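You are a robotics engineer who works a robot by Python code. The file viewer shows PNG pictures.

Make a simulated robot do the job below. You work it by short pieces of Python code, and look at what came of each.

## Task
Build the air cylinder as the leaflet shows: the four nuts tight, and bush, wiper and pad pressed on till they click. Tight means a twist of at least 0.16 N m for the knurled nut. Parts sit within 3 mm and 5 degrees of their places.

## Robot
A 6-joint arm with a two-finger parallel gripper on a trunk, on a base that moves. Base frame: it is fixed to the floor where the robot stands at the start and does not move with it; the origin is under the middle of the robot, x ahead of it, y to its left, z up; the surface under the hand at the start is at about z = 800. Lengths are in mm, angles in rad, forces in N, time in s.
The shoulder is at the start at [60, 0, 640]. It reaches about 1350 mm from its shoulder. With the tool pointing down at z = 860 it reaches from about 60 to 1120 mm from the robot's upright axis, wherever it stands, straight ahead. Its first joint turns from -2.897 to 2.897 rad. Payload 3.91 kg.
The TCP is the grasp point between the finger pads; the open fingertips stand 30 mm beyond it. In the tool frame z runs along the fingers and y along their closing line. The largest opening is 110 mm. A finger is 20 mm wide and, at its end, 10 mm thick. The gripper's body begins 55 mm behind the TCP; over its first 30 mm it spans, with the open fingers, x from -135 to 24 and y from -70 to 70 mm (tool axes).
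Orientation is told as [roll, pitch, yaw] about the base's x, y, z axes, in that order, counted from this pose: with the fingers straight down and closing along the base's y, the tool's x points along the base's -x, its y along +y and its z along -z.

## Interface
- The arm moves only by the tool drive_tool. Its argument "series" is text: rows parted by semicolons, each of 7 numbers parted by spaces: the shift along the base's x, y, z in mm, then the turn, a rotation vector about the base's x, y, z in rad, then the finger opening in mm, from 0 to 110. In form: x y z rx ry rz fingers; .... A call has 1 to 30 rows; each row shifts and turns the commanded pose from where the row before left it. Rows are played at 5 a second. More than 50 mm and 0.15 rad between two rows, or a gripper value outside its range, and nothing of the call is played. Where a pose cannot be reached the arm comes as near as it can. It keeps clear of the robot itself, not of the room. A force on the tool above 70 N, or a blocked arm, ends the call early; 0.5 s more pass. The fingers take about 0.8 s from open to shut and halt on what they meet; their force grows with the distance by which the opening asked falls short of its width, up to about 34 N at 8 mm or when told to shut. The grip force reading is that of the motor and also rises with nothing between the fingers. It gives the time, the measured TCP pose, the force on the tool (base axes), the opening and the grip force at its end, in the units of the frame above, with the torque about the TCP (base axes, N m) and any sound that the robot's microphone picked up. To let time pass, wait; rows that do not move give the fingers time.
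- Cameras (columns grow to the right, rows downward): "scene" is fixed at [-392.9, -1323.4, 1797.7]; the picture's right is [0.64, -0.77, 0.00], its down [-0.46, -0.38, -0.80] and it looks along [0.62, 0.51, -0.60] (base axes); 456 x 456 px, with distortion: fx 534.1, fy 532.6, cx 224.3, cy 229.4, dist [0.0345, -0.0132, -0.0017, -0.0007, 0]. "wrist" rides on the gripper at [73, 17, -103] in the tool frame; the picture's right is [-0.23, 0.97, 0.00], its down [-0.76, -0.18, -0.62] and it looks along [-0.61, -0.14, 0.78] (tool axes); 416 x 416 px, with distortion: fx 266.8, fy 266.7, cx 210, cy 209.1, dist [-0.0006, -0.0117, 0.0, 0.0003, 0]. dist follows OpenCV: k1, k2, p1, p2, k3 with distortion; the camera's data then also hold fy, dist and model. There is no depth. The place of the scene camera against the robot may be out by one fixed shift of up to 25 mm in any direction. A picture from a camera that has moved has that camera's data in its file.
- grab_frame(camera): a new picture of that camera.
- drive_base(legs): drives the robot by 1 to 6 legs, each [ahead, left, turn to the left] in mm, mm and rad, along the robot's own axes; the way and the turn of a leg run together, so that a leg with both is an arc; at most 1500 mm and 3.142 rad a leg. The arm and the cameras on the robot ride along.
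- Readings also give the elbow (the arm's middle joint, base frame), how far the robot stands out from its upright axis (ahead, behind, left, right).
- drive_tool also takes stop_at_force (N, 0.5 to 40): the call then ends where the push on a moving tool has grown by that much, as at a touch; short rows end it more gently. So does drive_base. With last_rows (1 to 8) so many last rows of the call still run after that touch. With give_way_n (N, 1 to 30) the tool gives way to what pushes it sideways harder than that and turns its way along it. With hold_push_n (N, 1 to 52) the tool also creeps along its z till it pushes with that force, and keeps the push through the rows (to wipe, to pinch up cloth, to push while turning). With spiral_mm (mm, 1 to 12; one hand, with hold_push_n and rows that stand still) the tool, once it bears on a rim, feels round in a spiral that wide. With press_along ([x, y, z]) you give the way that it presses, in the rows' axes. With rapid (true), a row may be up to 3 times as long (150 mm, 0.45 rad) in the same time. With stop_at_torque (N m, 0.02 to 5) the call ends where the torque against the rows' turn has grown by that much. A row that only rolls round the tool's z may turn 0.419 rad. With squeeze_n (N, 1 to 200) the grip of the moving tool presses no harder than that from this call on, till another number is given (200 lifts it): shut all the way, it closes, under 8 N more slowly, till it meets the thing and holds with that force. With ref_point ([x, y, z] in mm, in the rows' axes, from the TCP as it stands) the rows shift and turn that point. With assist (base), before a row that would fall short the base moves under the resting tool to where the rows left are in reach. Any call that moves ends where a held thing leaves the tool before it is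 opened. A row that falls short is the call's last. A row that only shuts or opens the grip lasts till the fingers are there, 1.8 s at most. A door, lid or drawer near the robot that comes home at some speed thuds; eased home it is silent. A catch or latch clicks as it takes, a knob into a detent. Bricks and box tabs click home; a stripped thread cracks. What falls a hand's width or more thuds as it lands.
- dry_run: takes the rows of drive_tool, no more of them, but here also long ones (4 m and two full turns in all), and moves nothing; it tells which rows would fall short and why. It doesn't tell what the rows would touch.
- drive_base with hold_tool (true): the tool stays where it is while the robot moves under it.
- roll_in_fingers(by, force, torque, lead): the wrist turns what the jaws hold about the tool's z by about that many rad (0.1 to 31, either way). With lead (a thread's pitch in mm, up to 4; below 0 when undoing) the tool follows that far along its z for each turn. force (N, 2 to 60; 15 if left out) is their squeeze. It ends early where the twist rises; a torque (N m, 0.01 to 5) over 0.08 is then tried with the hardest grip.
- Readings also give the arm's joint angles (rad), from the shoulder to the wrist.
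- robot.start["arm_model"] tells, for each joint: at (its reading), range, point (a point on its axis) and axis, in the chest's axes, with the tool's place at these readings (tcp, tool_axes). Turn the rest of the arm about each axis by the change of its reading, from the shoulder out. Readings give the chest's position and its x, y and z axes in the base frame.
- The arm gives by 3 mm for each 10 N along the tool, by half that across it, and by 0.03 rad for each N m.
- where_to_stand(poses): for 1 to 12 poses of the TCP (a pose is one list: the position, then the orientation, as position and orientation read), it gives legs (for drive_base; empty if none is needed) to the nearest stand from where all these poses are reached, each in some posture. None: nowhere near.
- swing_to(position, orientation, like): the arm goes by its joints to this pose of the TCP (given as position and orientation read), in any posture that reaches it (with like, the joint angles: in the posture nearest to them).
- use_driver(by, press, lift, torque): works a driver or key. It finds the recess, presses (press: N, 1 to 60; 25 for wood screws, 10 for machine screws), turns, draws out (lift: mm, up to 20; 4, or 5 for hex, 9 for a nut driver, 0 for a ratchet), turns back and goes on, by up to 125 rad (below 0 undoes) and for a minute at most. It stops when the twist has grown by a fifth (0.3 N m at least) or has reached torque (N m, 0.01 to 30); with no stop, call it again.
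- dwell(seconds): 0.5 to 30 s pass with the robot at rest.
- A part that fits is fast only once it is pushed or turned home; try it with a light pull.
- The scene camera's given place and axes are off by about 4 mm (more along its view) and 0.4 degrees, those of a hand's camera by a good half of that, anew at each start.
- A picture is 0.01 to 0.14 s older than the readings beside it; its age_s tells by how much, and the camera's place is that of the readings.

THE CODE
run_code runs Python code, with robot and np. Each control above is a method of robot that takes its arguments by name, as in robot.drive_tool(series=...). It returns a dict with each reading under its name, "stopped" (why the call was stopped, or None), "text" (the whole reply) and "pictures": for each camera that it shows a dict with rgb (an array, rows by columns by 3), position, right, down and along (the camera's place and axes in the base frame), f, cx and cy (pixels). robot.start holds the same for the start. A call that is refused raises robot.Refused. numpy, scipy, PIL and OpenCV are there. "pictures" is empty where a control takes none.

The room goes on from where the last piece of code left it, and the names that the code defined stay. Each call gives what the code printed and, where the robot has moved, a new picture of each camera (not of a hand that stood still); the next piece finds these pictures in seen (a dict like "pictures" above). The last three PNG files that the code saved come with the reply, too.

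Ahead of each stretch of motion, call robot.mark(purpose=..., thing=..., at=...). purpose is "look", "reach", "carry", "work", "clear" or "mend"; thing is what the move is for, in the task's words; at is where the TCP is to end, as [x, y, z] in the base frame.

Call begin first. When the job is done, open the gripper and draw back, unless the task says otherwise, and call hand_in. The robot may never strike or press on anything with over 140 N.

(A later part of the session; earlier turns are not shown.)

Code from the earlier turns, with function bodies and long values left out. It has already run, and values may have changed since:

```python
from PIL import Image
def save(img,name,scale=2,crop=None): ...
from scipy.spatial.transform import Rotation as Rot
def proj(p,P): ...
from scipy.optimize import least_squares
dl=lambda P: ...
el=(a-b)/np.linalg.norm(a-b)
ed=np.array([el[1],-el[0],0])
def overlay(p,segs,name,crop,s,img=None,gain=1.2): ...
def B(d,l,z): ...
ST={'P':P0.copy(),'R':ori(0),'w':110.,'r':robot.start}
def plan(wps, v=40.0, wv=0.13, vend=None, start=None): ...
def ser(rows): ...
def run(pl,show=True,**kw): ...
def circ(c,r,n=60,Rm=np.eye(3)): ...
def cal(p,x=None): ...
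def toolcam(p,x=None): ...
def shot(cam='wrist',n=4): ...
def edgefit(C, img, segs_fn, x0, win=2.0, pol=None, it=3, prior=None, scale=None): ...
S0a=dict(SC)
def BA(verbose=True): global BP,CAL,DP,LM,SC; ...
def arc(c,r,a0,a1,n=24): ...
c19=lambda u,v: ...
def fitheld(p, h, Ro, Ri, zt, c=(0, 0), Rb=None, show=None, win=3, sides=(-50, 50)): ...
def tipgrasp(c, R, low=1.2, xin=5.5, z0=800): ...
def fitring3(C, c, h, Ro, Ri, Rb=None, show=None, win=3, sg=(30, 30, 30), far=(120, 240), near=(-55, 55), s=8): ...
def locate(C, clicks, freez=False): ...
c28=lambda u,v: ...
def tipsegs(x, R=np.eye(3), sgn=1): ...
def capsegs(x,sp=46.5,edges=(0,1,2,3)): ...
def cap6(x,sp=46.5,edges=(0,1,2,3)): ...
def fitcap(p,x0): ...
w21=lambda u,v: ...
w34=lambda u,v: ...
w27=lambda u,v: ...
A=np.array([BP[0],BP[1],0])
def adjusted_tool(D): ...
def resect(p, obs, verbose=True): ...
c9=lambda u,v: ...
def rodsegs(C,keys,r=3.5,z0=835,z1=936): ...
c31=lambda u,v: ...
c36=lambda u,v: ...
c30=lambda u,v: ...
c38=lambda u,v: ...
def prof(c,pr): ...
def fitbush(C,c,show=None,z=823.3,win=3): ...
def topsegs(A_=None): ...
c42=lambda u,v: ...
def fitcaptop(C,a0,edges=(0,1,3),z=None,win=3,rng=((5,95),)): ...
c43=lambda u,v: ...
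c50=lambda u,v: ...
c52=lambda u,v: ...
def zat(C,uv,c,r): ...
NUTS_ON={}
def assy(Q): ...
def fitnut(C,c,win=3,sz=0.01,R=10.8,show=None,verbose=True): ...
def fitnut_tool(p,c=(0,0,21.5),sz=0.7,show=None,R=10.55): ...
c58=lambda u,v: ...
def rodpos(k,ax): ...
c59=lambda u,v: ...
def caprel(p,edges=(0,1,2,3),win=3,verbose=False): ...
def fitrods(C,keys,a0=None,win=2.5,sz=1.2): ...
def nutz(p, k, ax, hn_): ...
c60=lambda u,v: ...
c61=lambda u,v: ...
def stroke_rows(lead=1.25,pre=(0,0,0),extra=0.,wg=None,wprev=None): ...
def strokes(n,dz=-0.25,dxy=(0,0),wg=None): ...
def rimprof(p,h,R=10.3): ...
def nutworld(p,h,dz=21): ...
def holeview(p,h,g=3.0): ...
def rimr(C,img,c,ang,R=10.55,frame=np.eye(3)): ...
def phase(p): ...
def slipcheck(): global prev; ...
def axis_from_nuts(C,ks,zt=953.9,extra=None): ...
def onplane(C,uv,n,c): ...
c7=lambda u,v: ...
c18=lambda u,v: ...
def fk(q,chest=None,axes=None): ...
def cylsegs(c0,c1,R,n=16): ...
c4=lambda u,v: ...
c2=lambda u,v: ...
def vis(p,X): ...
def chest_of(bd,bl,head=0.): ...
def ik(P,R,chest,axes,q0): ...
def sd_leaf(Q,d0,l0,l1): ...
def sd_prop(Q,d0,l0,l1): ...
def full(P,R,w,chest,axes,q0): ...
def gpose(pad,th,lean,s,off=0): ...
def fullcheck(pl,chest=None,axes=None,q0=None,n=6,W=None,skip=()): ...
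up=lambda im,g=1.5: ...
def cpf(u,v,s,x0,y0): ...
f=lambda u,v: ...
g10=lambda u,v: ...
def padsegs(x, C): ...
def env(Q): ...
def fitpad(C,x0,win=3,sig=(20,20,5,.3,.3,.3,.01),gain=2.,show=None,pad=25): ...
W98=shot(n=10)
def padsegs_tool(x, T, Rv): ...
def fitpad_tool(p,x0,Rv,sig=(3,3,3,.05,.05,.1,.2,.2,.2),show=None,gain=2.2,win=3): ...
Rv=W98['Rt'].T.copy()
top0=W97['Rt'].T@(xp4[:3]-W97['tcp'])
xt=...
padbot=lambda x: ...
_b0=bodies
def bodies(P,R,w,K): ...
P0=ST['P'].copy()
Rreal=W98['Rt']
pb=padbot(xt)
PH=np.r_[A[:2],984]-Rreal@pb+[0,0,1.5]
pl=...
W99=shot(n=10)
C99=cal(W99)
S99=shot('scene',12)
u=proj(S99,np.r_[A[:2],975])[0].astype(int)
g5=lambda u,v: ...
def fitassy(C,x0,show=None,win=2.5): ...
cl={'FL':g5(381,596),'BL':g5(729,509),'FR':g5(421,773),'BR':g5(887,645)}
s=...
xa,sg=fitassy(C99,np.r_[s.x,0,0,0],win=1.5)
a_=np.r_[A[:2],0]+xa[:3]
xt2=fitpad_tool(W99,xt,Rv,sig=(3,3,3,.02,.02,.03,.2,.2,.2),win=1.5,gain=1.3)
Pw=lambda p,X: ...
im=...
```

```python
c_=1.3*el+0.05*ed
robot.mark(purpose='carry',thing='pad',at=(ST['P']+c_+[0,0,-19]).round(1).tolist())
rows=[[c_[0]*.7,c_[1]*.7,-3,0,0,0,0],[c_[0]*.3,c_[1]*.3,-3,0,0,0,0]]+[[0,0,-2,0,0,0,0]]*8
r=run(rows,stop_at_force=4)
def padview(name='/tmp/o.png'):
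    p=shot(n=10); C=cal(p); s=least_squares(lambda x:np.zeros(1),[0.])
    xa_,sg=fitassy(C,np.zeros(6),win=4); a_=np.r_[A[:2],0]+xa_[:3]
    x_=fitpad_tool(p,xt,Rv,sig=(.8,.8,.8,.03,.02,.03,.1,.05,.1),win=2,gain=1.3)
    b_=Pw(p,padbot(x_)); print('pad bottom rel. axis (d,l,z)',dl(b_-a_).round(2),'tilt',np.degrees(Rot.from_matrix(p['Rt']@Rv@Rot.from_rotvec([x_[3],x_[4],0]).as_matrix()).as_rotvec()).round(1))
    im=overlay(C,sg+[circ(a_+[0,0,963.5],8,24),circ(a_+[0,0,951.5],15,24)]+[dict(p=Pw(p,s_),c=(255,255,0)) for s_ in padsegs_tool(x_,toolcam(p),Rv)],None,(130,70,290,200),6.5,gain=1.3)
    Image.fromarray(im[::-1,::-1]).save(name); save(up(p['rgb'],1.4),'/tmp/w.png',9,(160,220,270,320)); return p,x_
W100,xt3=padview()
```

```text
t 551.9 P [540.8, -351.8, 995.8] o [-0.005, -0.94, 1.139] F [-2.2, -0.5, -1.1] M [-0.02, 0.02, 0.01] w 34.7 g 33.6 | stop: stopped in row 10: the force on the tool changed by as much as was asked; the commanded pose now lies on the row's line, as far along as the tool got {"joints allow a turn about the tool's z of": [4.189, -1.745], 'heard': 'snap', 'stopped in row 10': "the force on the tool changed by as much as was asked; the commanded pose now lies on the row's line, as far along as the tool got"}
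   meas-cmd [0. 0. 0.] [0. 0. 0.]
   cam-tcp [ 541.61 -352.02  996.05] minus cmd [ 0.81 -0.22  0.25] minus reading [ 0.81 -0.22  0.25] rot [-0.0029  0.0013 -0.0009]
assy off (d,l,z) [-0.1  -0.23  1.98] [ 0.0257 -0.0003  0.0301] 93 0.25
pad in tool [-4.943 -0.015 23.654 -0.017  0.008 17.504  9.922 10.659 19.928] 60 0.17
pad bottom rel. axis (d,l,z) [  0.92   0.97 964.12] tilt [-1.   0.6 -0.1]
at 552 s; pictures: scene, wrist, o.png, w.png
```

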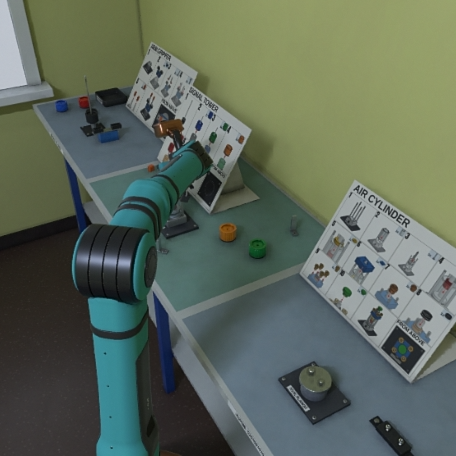

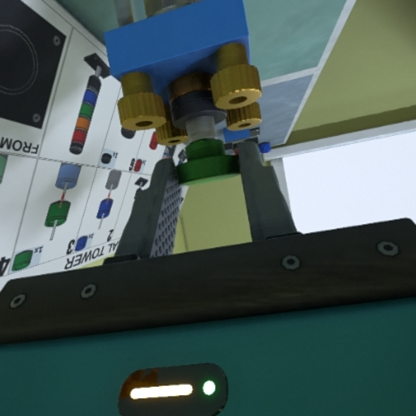

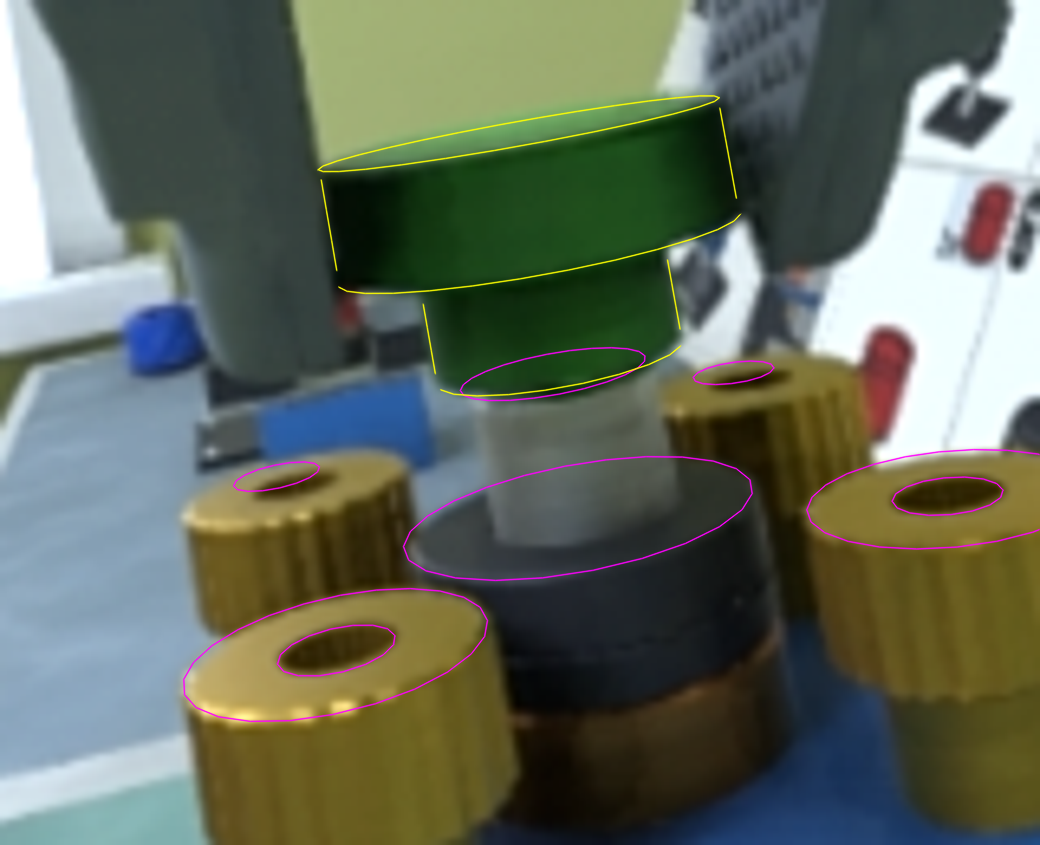

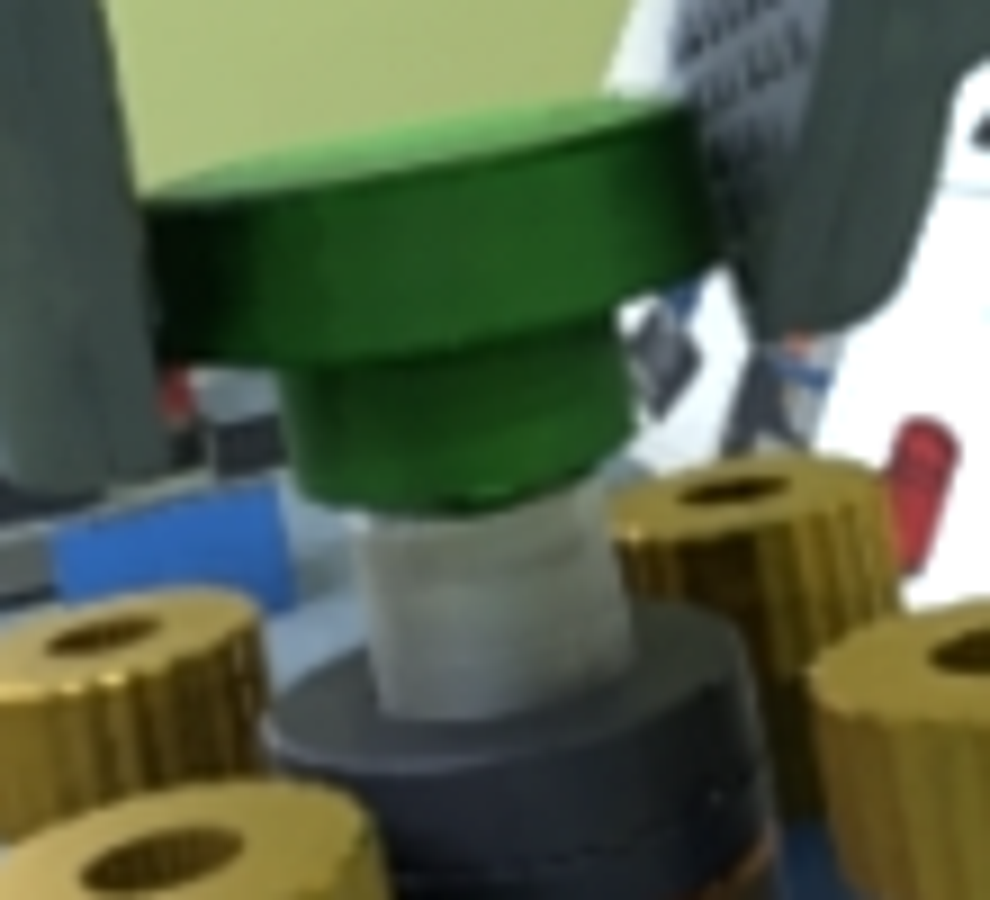

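```python
robot.mark(purpose='work',thing='pad',at=ST['P'].round(1).tolist())
r=run([[0,0,-1.8,0,0,0,0]]*2+[[0,0,0,0,0,0,0]]*2)
Wp=shot(n=8)
r=run([[0,0,2.6,0,0,0,0]]*2+[[0,0,0,0,0,0,0]]*2)
Wq=shot(n=8)
im=np.hstack([np.array(Image.fromarray(up(p['rgb'],1.4)).crop((165,220,265,330)).resize((700,770),Image.BICUBIC)) for p in (Wp,Wq)]); Image.fromarray(im).save('/tmp/cmp.png')
```

```text
t 552.7 P [540.8, -352.1, 995.7] o [-0.003, -0.942, 1.142] F [-3.2, 1.5, 5.6] M [0.1, 0.06, 0.08] w 34.7 g 33.8 | stop: None {'mean force': [-2.6, 1.28, 6.11], "joints allow a turn about the tool's z of": [4.189, -1.745]}
   meas-cmd [ 0.  -0.3  3.5] [0.0023 0.0002 0.0046]
   cam-tcp [ 540.44 -352.68  995.47] minus cmd [-0.36 -0.88  3.27] minus reading [-0.36 -0.58 -0.23] rot [ 0.0017 -0.0004  0.0025]
t 553.7 P [541.4, -352.6, 997.0] o [-0.003, -0.937, 1.142] F [-1.9, -0.2, -3.8] M [-0.09, 0.06, 0.05] w 34.7 g 33.8 | stop: None {'mean force': [-1.87, -0.24, -4.14], "joints allow a turn about the tool's z of": [4.189, -1.745]}
   meas-cmd [ 0.6 -0.8 -0.4] [-0.0022  0.0023  0.0046]
   cam-tcp [ 541.09 -352.62  996.98] minus cmd [ 0.29 -0.82 -0.42] minus reading [-0.31 -0.02 -0.02] rot [-0.0039  0.0023  0.0021]
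at 554 s; pictures: scene, wrist, cmp.png
```

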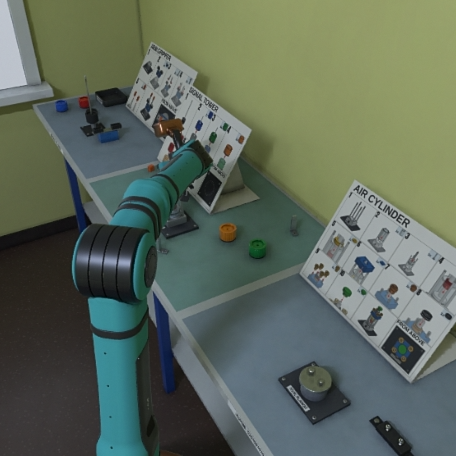

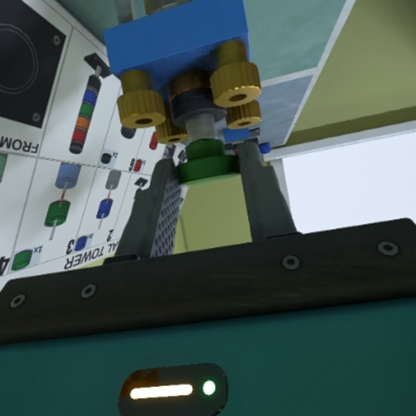

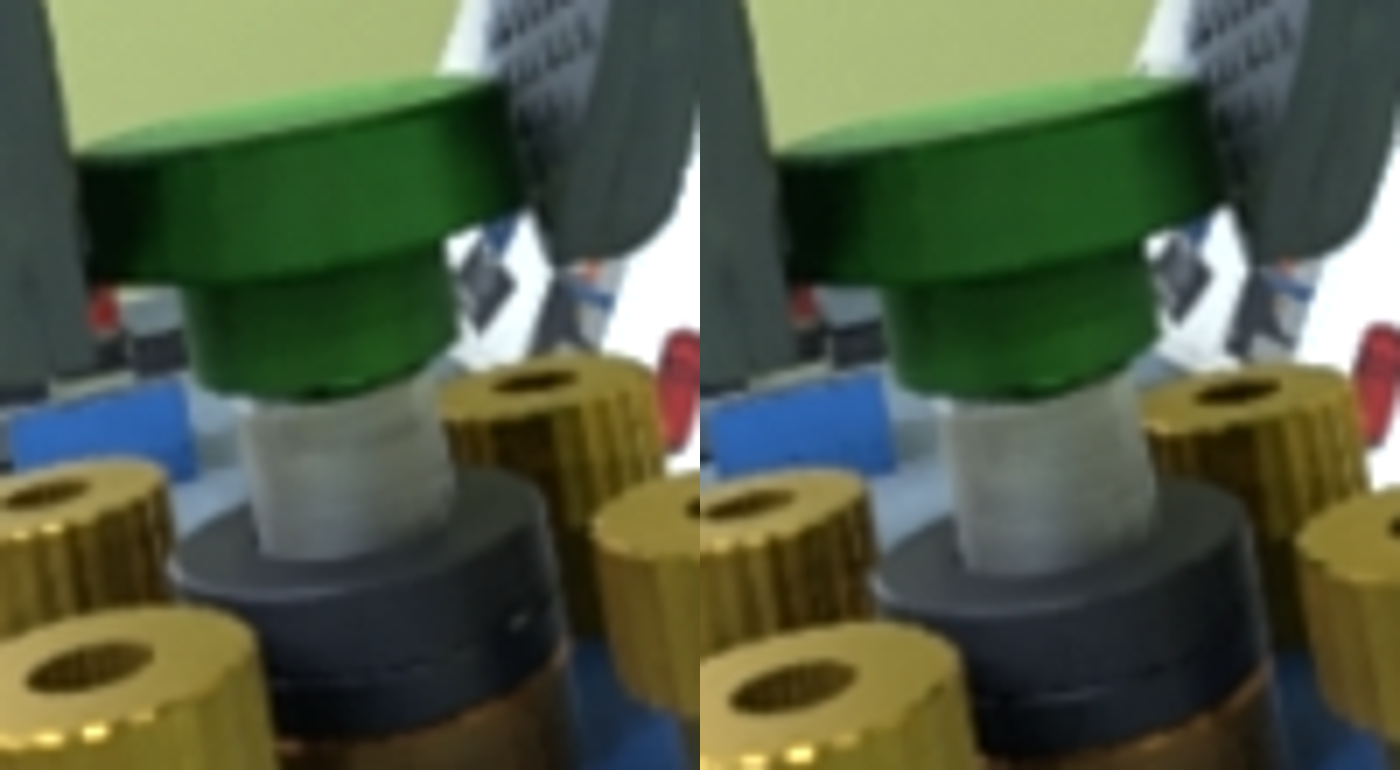

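```python
robot.mark(purpose='work',thing='pad',at=(ST['P']+[0,0,-1.6]).round(1).tolist())
r=run([[0,0,-3,0,0,0,0],[0,0,-3,0,0,0,0],[0,0,-1.5,0,0,0,0],[0,0,0,0,0,0,0],[0,0,0,0,0,0,0]])
Wr=shot(n=8)
P0=ST['P']+[0,0,5.5]
pl=plan([(P0+[0,0,14]-22*el,None,56),(P0+[0,0,50]-110*el,None,62)],v=[14,30],start=(P0,ST['R'],52))
bodies=_b0; NUTS_ON_=dict(NUTS_ON); qs=fullcheck(pl,n=5)
im=np.hstack([np.array(Image.fromarray(up(p['rgb'],1.4)).crop((165,220,265,330)).resize((700,770),Image.BICUBIC)) for p in (Wp,Wr)]); Image.fromarray(im).save('/tmp/cmp.png')
```

```text
t 554.7 P [539.8, -353.9, 996.7] o [-0.004, -0.95, 1.143] F [0.4, 2.1, 13.0] M [0.15, -0.02, 0.02] w 34.7 g 33.7 | stop: None {'mean force': [-0.73, 0.97, 12.49], "joints allow a turn about the tool's z of": [4.189, -1.745]}
   meas-cmd [-1.  -2.1  6.8] [ 0.0093 -0.0036  0.0048]
   cam-tcp [ 540.21 -353.51  996.94] minus cmd [-0.59 -1.71  7.04] minus reading [0.41 0.39 0.24] rot [ 0.0062 -0.0046  0.002 ]
7 rows [('assy/fing', (19.3, 0)), ('assy/body', (74.3, 0)), ('assy/flange', (94.8, 0)), ('assy/cam', (116.4, 0)), ('assy/box', (124.3, 0))]
q min [-0.51 -0.07  0.    1.78  0.88  0.66 -1.21] max [-0.38  0.07  0.    1.85  0.89  0.8  -1.18] end [-0.38 -0.07  0.    1.85  0.88  0.8  -1.21] max step [0.03 0.04 0.   0.02 0.   0.03 0.01]
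at 555 s; pictures: scene, wrist, cmp.png
```

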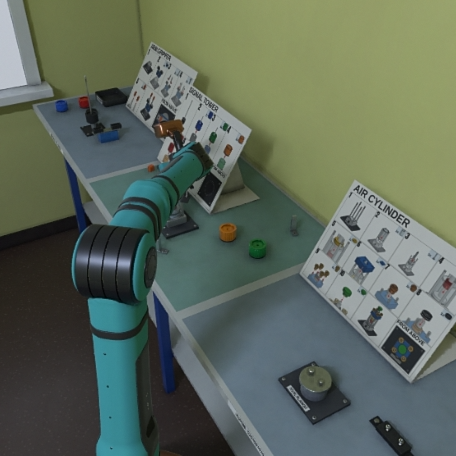

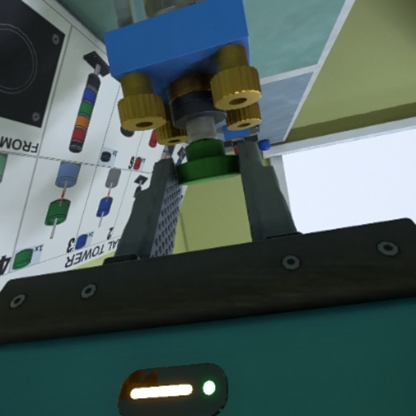

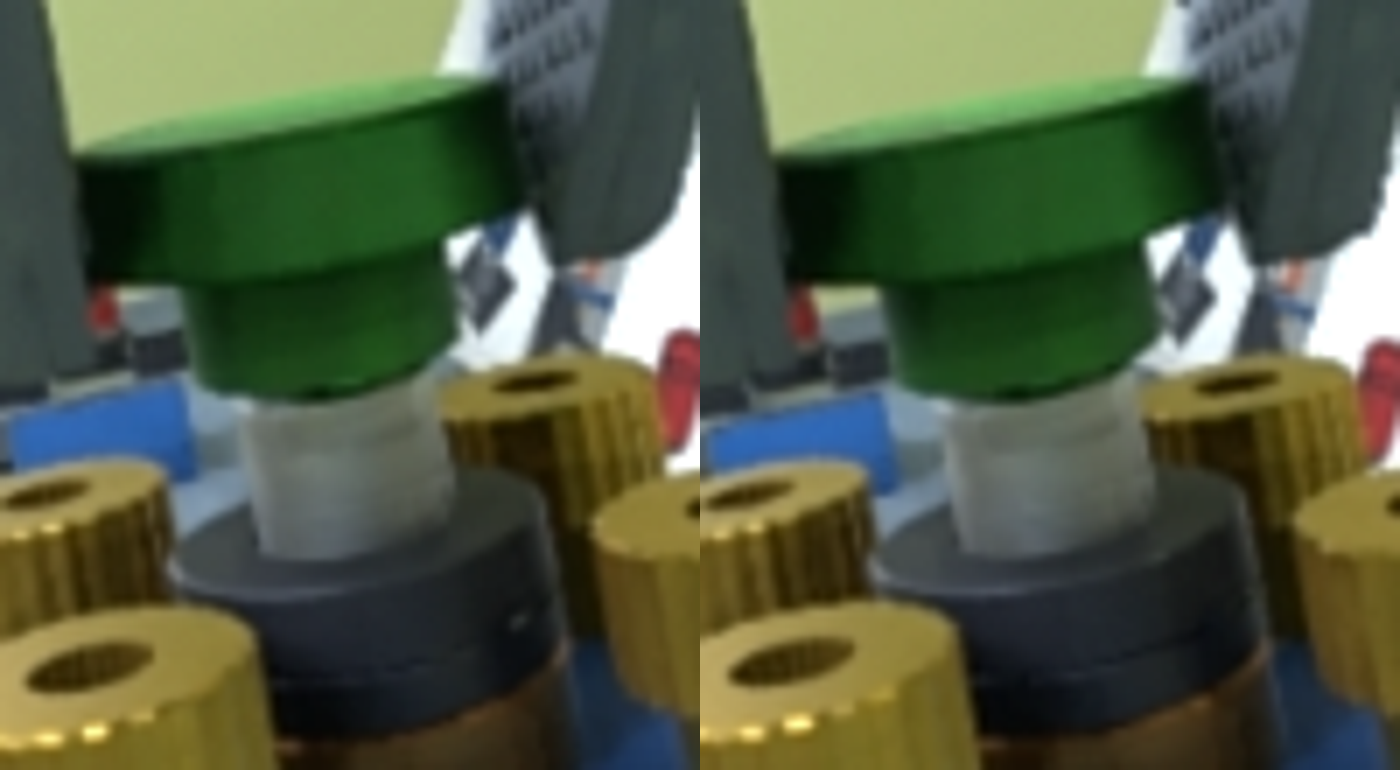

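```python
PE=B(632,-300,1025)
robot.mark(purpose='clear',thing='pad',at=PE.round(1).tolist())
r=run([[0,0,6,0,0,0,0],[0,0,0,0,0,0,54]])
P0=ST['P'].copy()
pl=plan([(P0+[0,0,12]-24*el,None,60),(PE,None,80)],v=[16,34]); qs=fullcheck(pl,n=4)
r=run(pl)
Wf=shot(n=12); Cf=cal(Wf); Sf=shot('scene',12)
save(up(Wf['rgb'],1.3),'/tmp/w.png',5.5,(120,205,320,416))
u=proj(Sf,np.r_[A[:2],895])[0].astype(int); save(np.clip(Sf['rgb']*1.3,0,255).astype(np.uint8),'/tmp/s.png',11,(u[0]-45,u[1]-45,u[0]+45,u[1]+45))
dif=np.abs(Sf['rgb'].astype(float)-S0a['rgb'].astype(float)*Sf['rgb'].mean()/S0a['rgb'].mean()).max(2)
Image.fromarray(np.hstack([np.clip(S0a['rgb']*1.2,0,255).astype(np.uint8),np.clip(Sf['rgb']*1.2,0,255).astype(np.uint8)])).resize((1824,912),Image.BICUBIC).save('/tmp/cmp.png')
```

```text
t 555.6 P [540.5, -352.9, 996.6] o [0.001, -0.941, 1.135] F [-0.5, 0.4, -0.2] M [-0.01, 0.01, 0.01] w 54.4 g 0.0 | stop: None {"joints allow a turn about the tool's z of": [4.189, -1.745]}
   meas-cmd [-0.3 -1.1  0.7] [0.0024 0.0028 0.0008]
8 rows [('assy/fing', (20.4, 0)), ('assy/body', (76.3, 0)), ('assy/flange', (96.8, 0)), ('assy/cam', (118.3, 0))]
q min [-0.5  -0.14  0.    1.78  0.89  0.66 -1.33] max [-0.29  0.07  0.    1.96  0.94  0.85 -1.19] end [-0.29 -0.14  0.    1.96  0.94  0.85 -1.33] max step [0.05 0.04 0.   0.04 0.01 0.04 0.03]
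t 558.5 P [476.1, -514.4, 1026.7] o [0.008, -0.939, 1.133] F [0.0, 0.4, -0.5] M [0.01, 0.0, 0.01] w 79.6 g 0.0 | stop: None {"joints allow a turn about the tool's z of": [4.189, -1.571]}
   meas-cmd [ 0.82 -1.04  1.7 ] [0.0023 0.0074 0.0045]
   cam-tcp [ 475.14 -514.38 1026.34] minus cmd [-0.14 -1.03  1.34] minus reading [-0.96  0.02 -0.36] rot [0.0008 0.0059 0.0025]
at 559 s; pictures: scene, wrist, w.png, s.png, cmp.png
```

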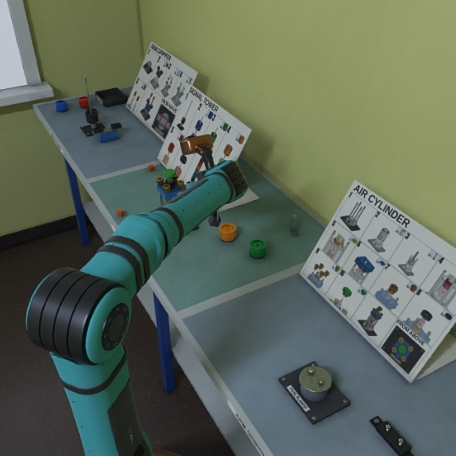

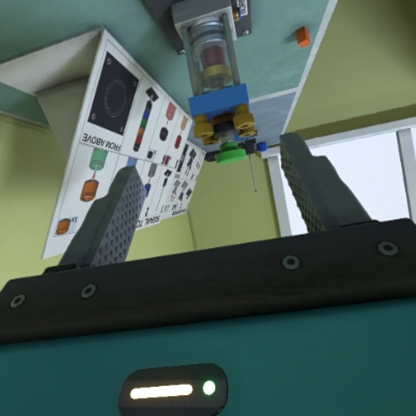

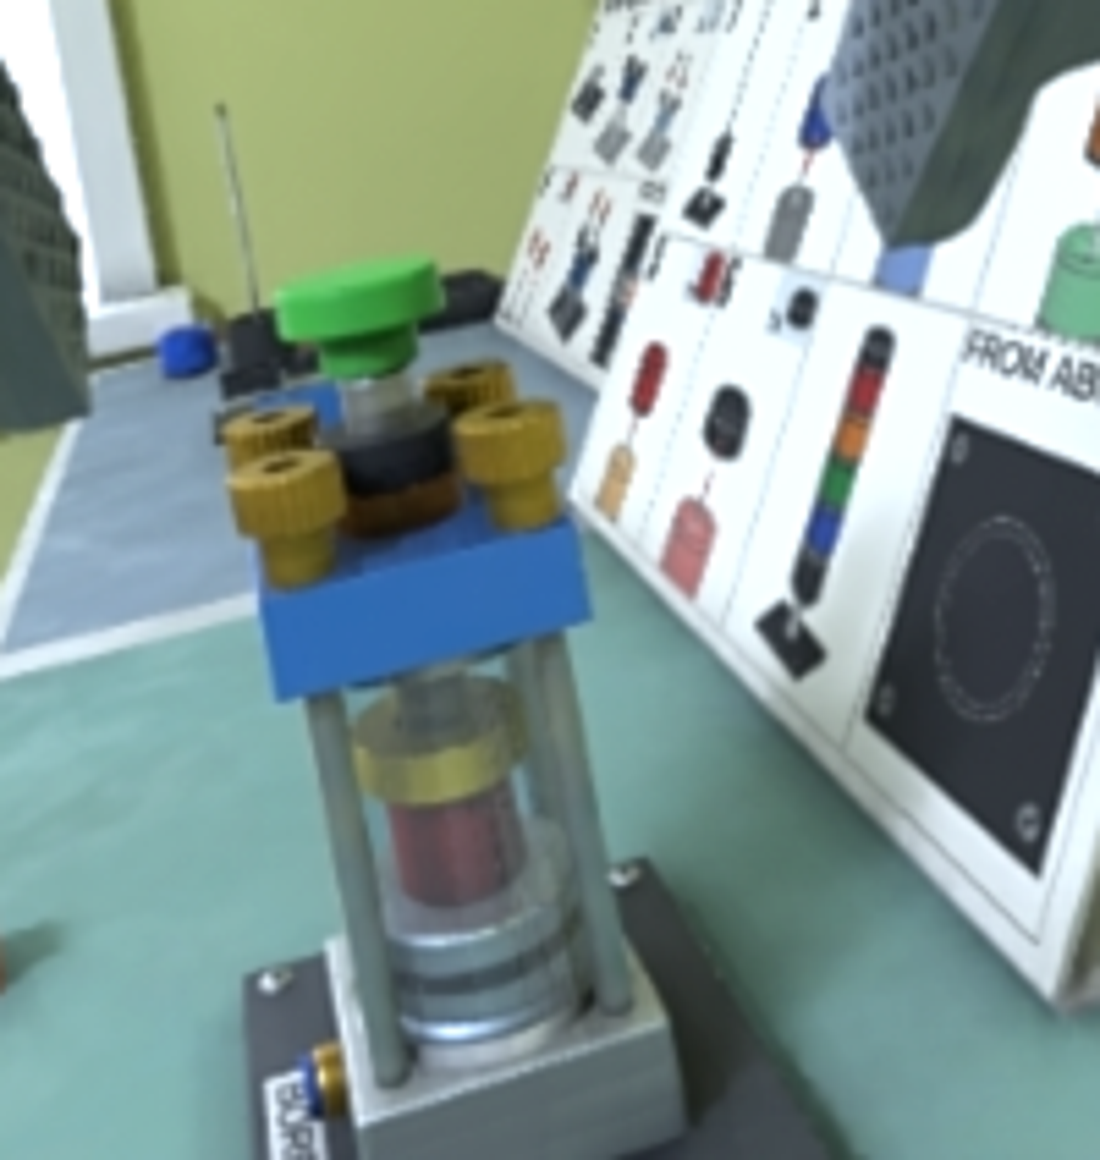

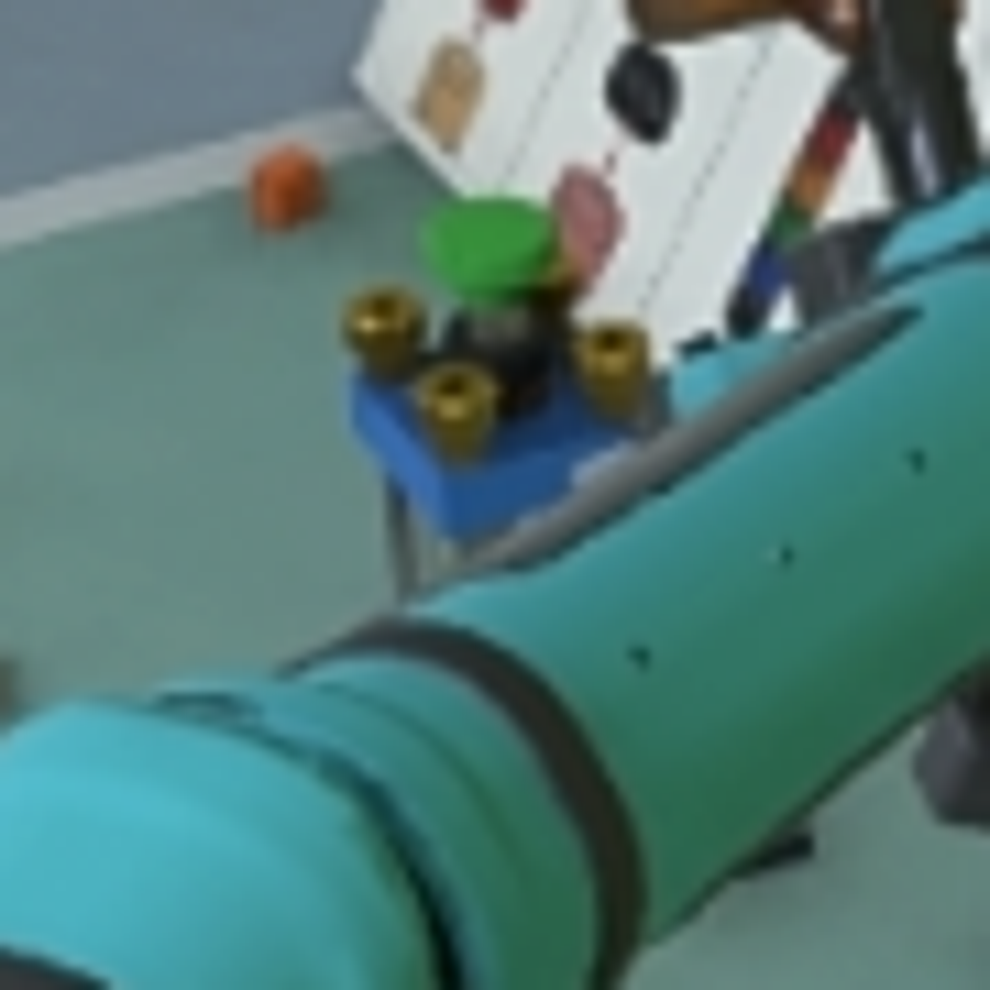

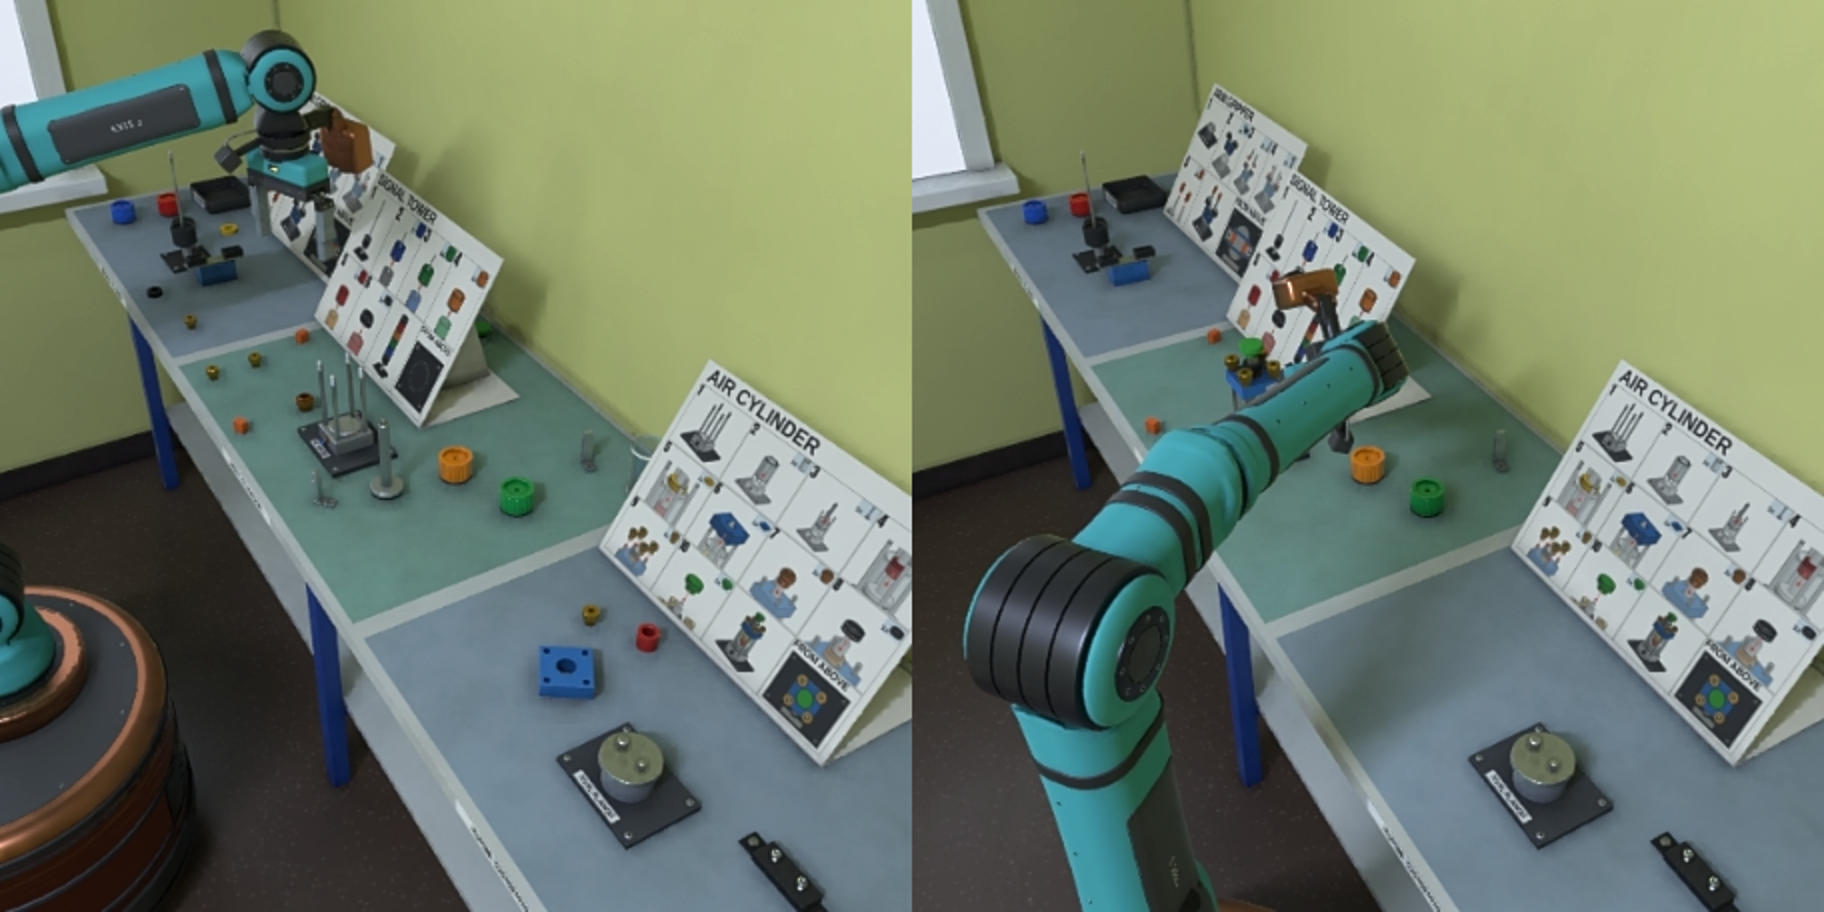

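```python
xf_,sg=fitassy(Cf,np.zeros(6),win=2)
xq=fitpad(Cf,np.r_[A[:2]+xf_[:2],984.5+xf_[2],17.6,10,10.6,964.5+xf_[2]],win=2,sig=(3,3,3,.1,.2,.2,3),gain=1.0)
print('pad rel. axis',dl(xq[:3]-np.r_[A[:2],0]-xf_[:3]).round(1))
def wphase(p,k):
    C=cal(p); xf=fitnut(C,np.r_[LM['rod'+k][:2],953.9],R=10.55,verbose=False)
    v=np.array(C['position'])[:2]-xf[:2]; a0=np.arctan2(v[1],v[0]); a=a0+np.radians(np.arange(110,250,1.)); r_=rimr(C,p['rgb'],xf[:3],a)
    M=np.c_[np.ones_like(a),np.cos(a),np.sin(a),np.cos(2*a),np.sin(2*a),np.cos(3*a),np.sin(3*a),np.cos(24*a),np.sin(24*a)]; co=np.linalg.lstsq(M,r_,rcond=None)[0]
    return round(float(np.degrees(np.arctan2(co[-1],co[-2]))/24%15),1),round(float(np.hypot(co[-1],co[-2])),2)
for k,ps in dict(FL=['W68','W76','W87','W88','W93'],BR=['W83','W87','W88','W91','W93'],BL=['W87','W88','W91','W93'],FR=['pl_','W93']).items(): print(k,[(n,)+wphase(globals()[n],k) for n in ps])
```

```text
assy off (d,l,z) [-0.79  0.44  0.79] [ 0.0244 -0.0044  0.0142] 87 0.22
pad [ 633.1 -106.3  985.5] [ 17.68   9.57  10.59 965.31] 51 0.2
pad rel. axis [ -0.1  -2.  984.7]
FL [('W68', 11.6, 0.06), ('W76', 11.6, 0.1), ('W87', 11.4, 0.05), ('W88', 11.7, 0.07), ('W93', 12.0, 0.03)]
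BR [('W83', 10.7, 0.01), ('W87', 10.9, 0.03), ('W88', 10.7, 0.05), ('W91', 10.8, 0.04), ('W93', 10.3, 0.05)]
BL [('W87', 11.6, 0.05), ('W88', 11.5, 0.08), ('W91', 11.6, 0.08), ('W93', 12.0, 0.06)]
FR [('pl_', 9.1, 0.04), ('W93', 8.5, 0.01)]
at 559 s; pictures: none, as the robot has not moved
```

Request:
hand_in()

```text
Handed in.
```

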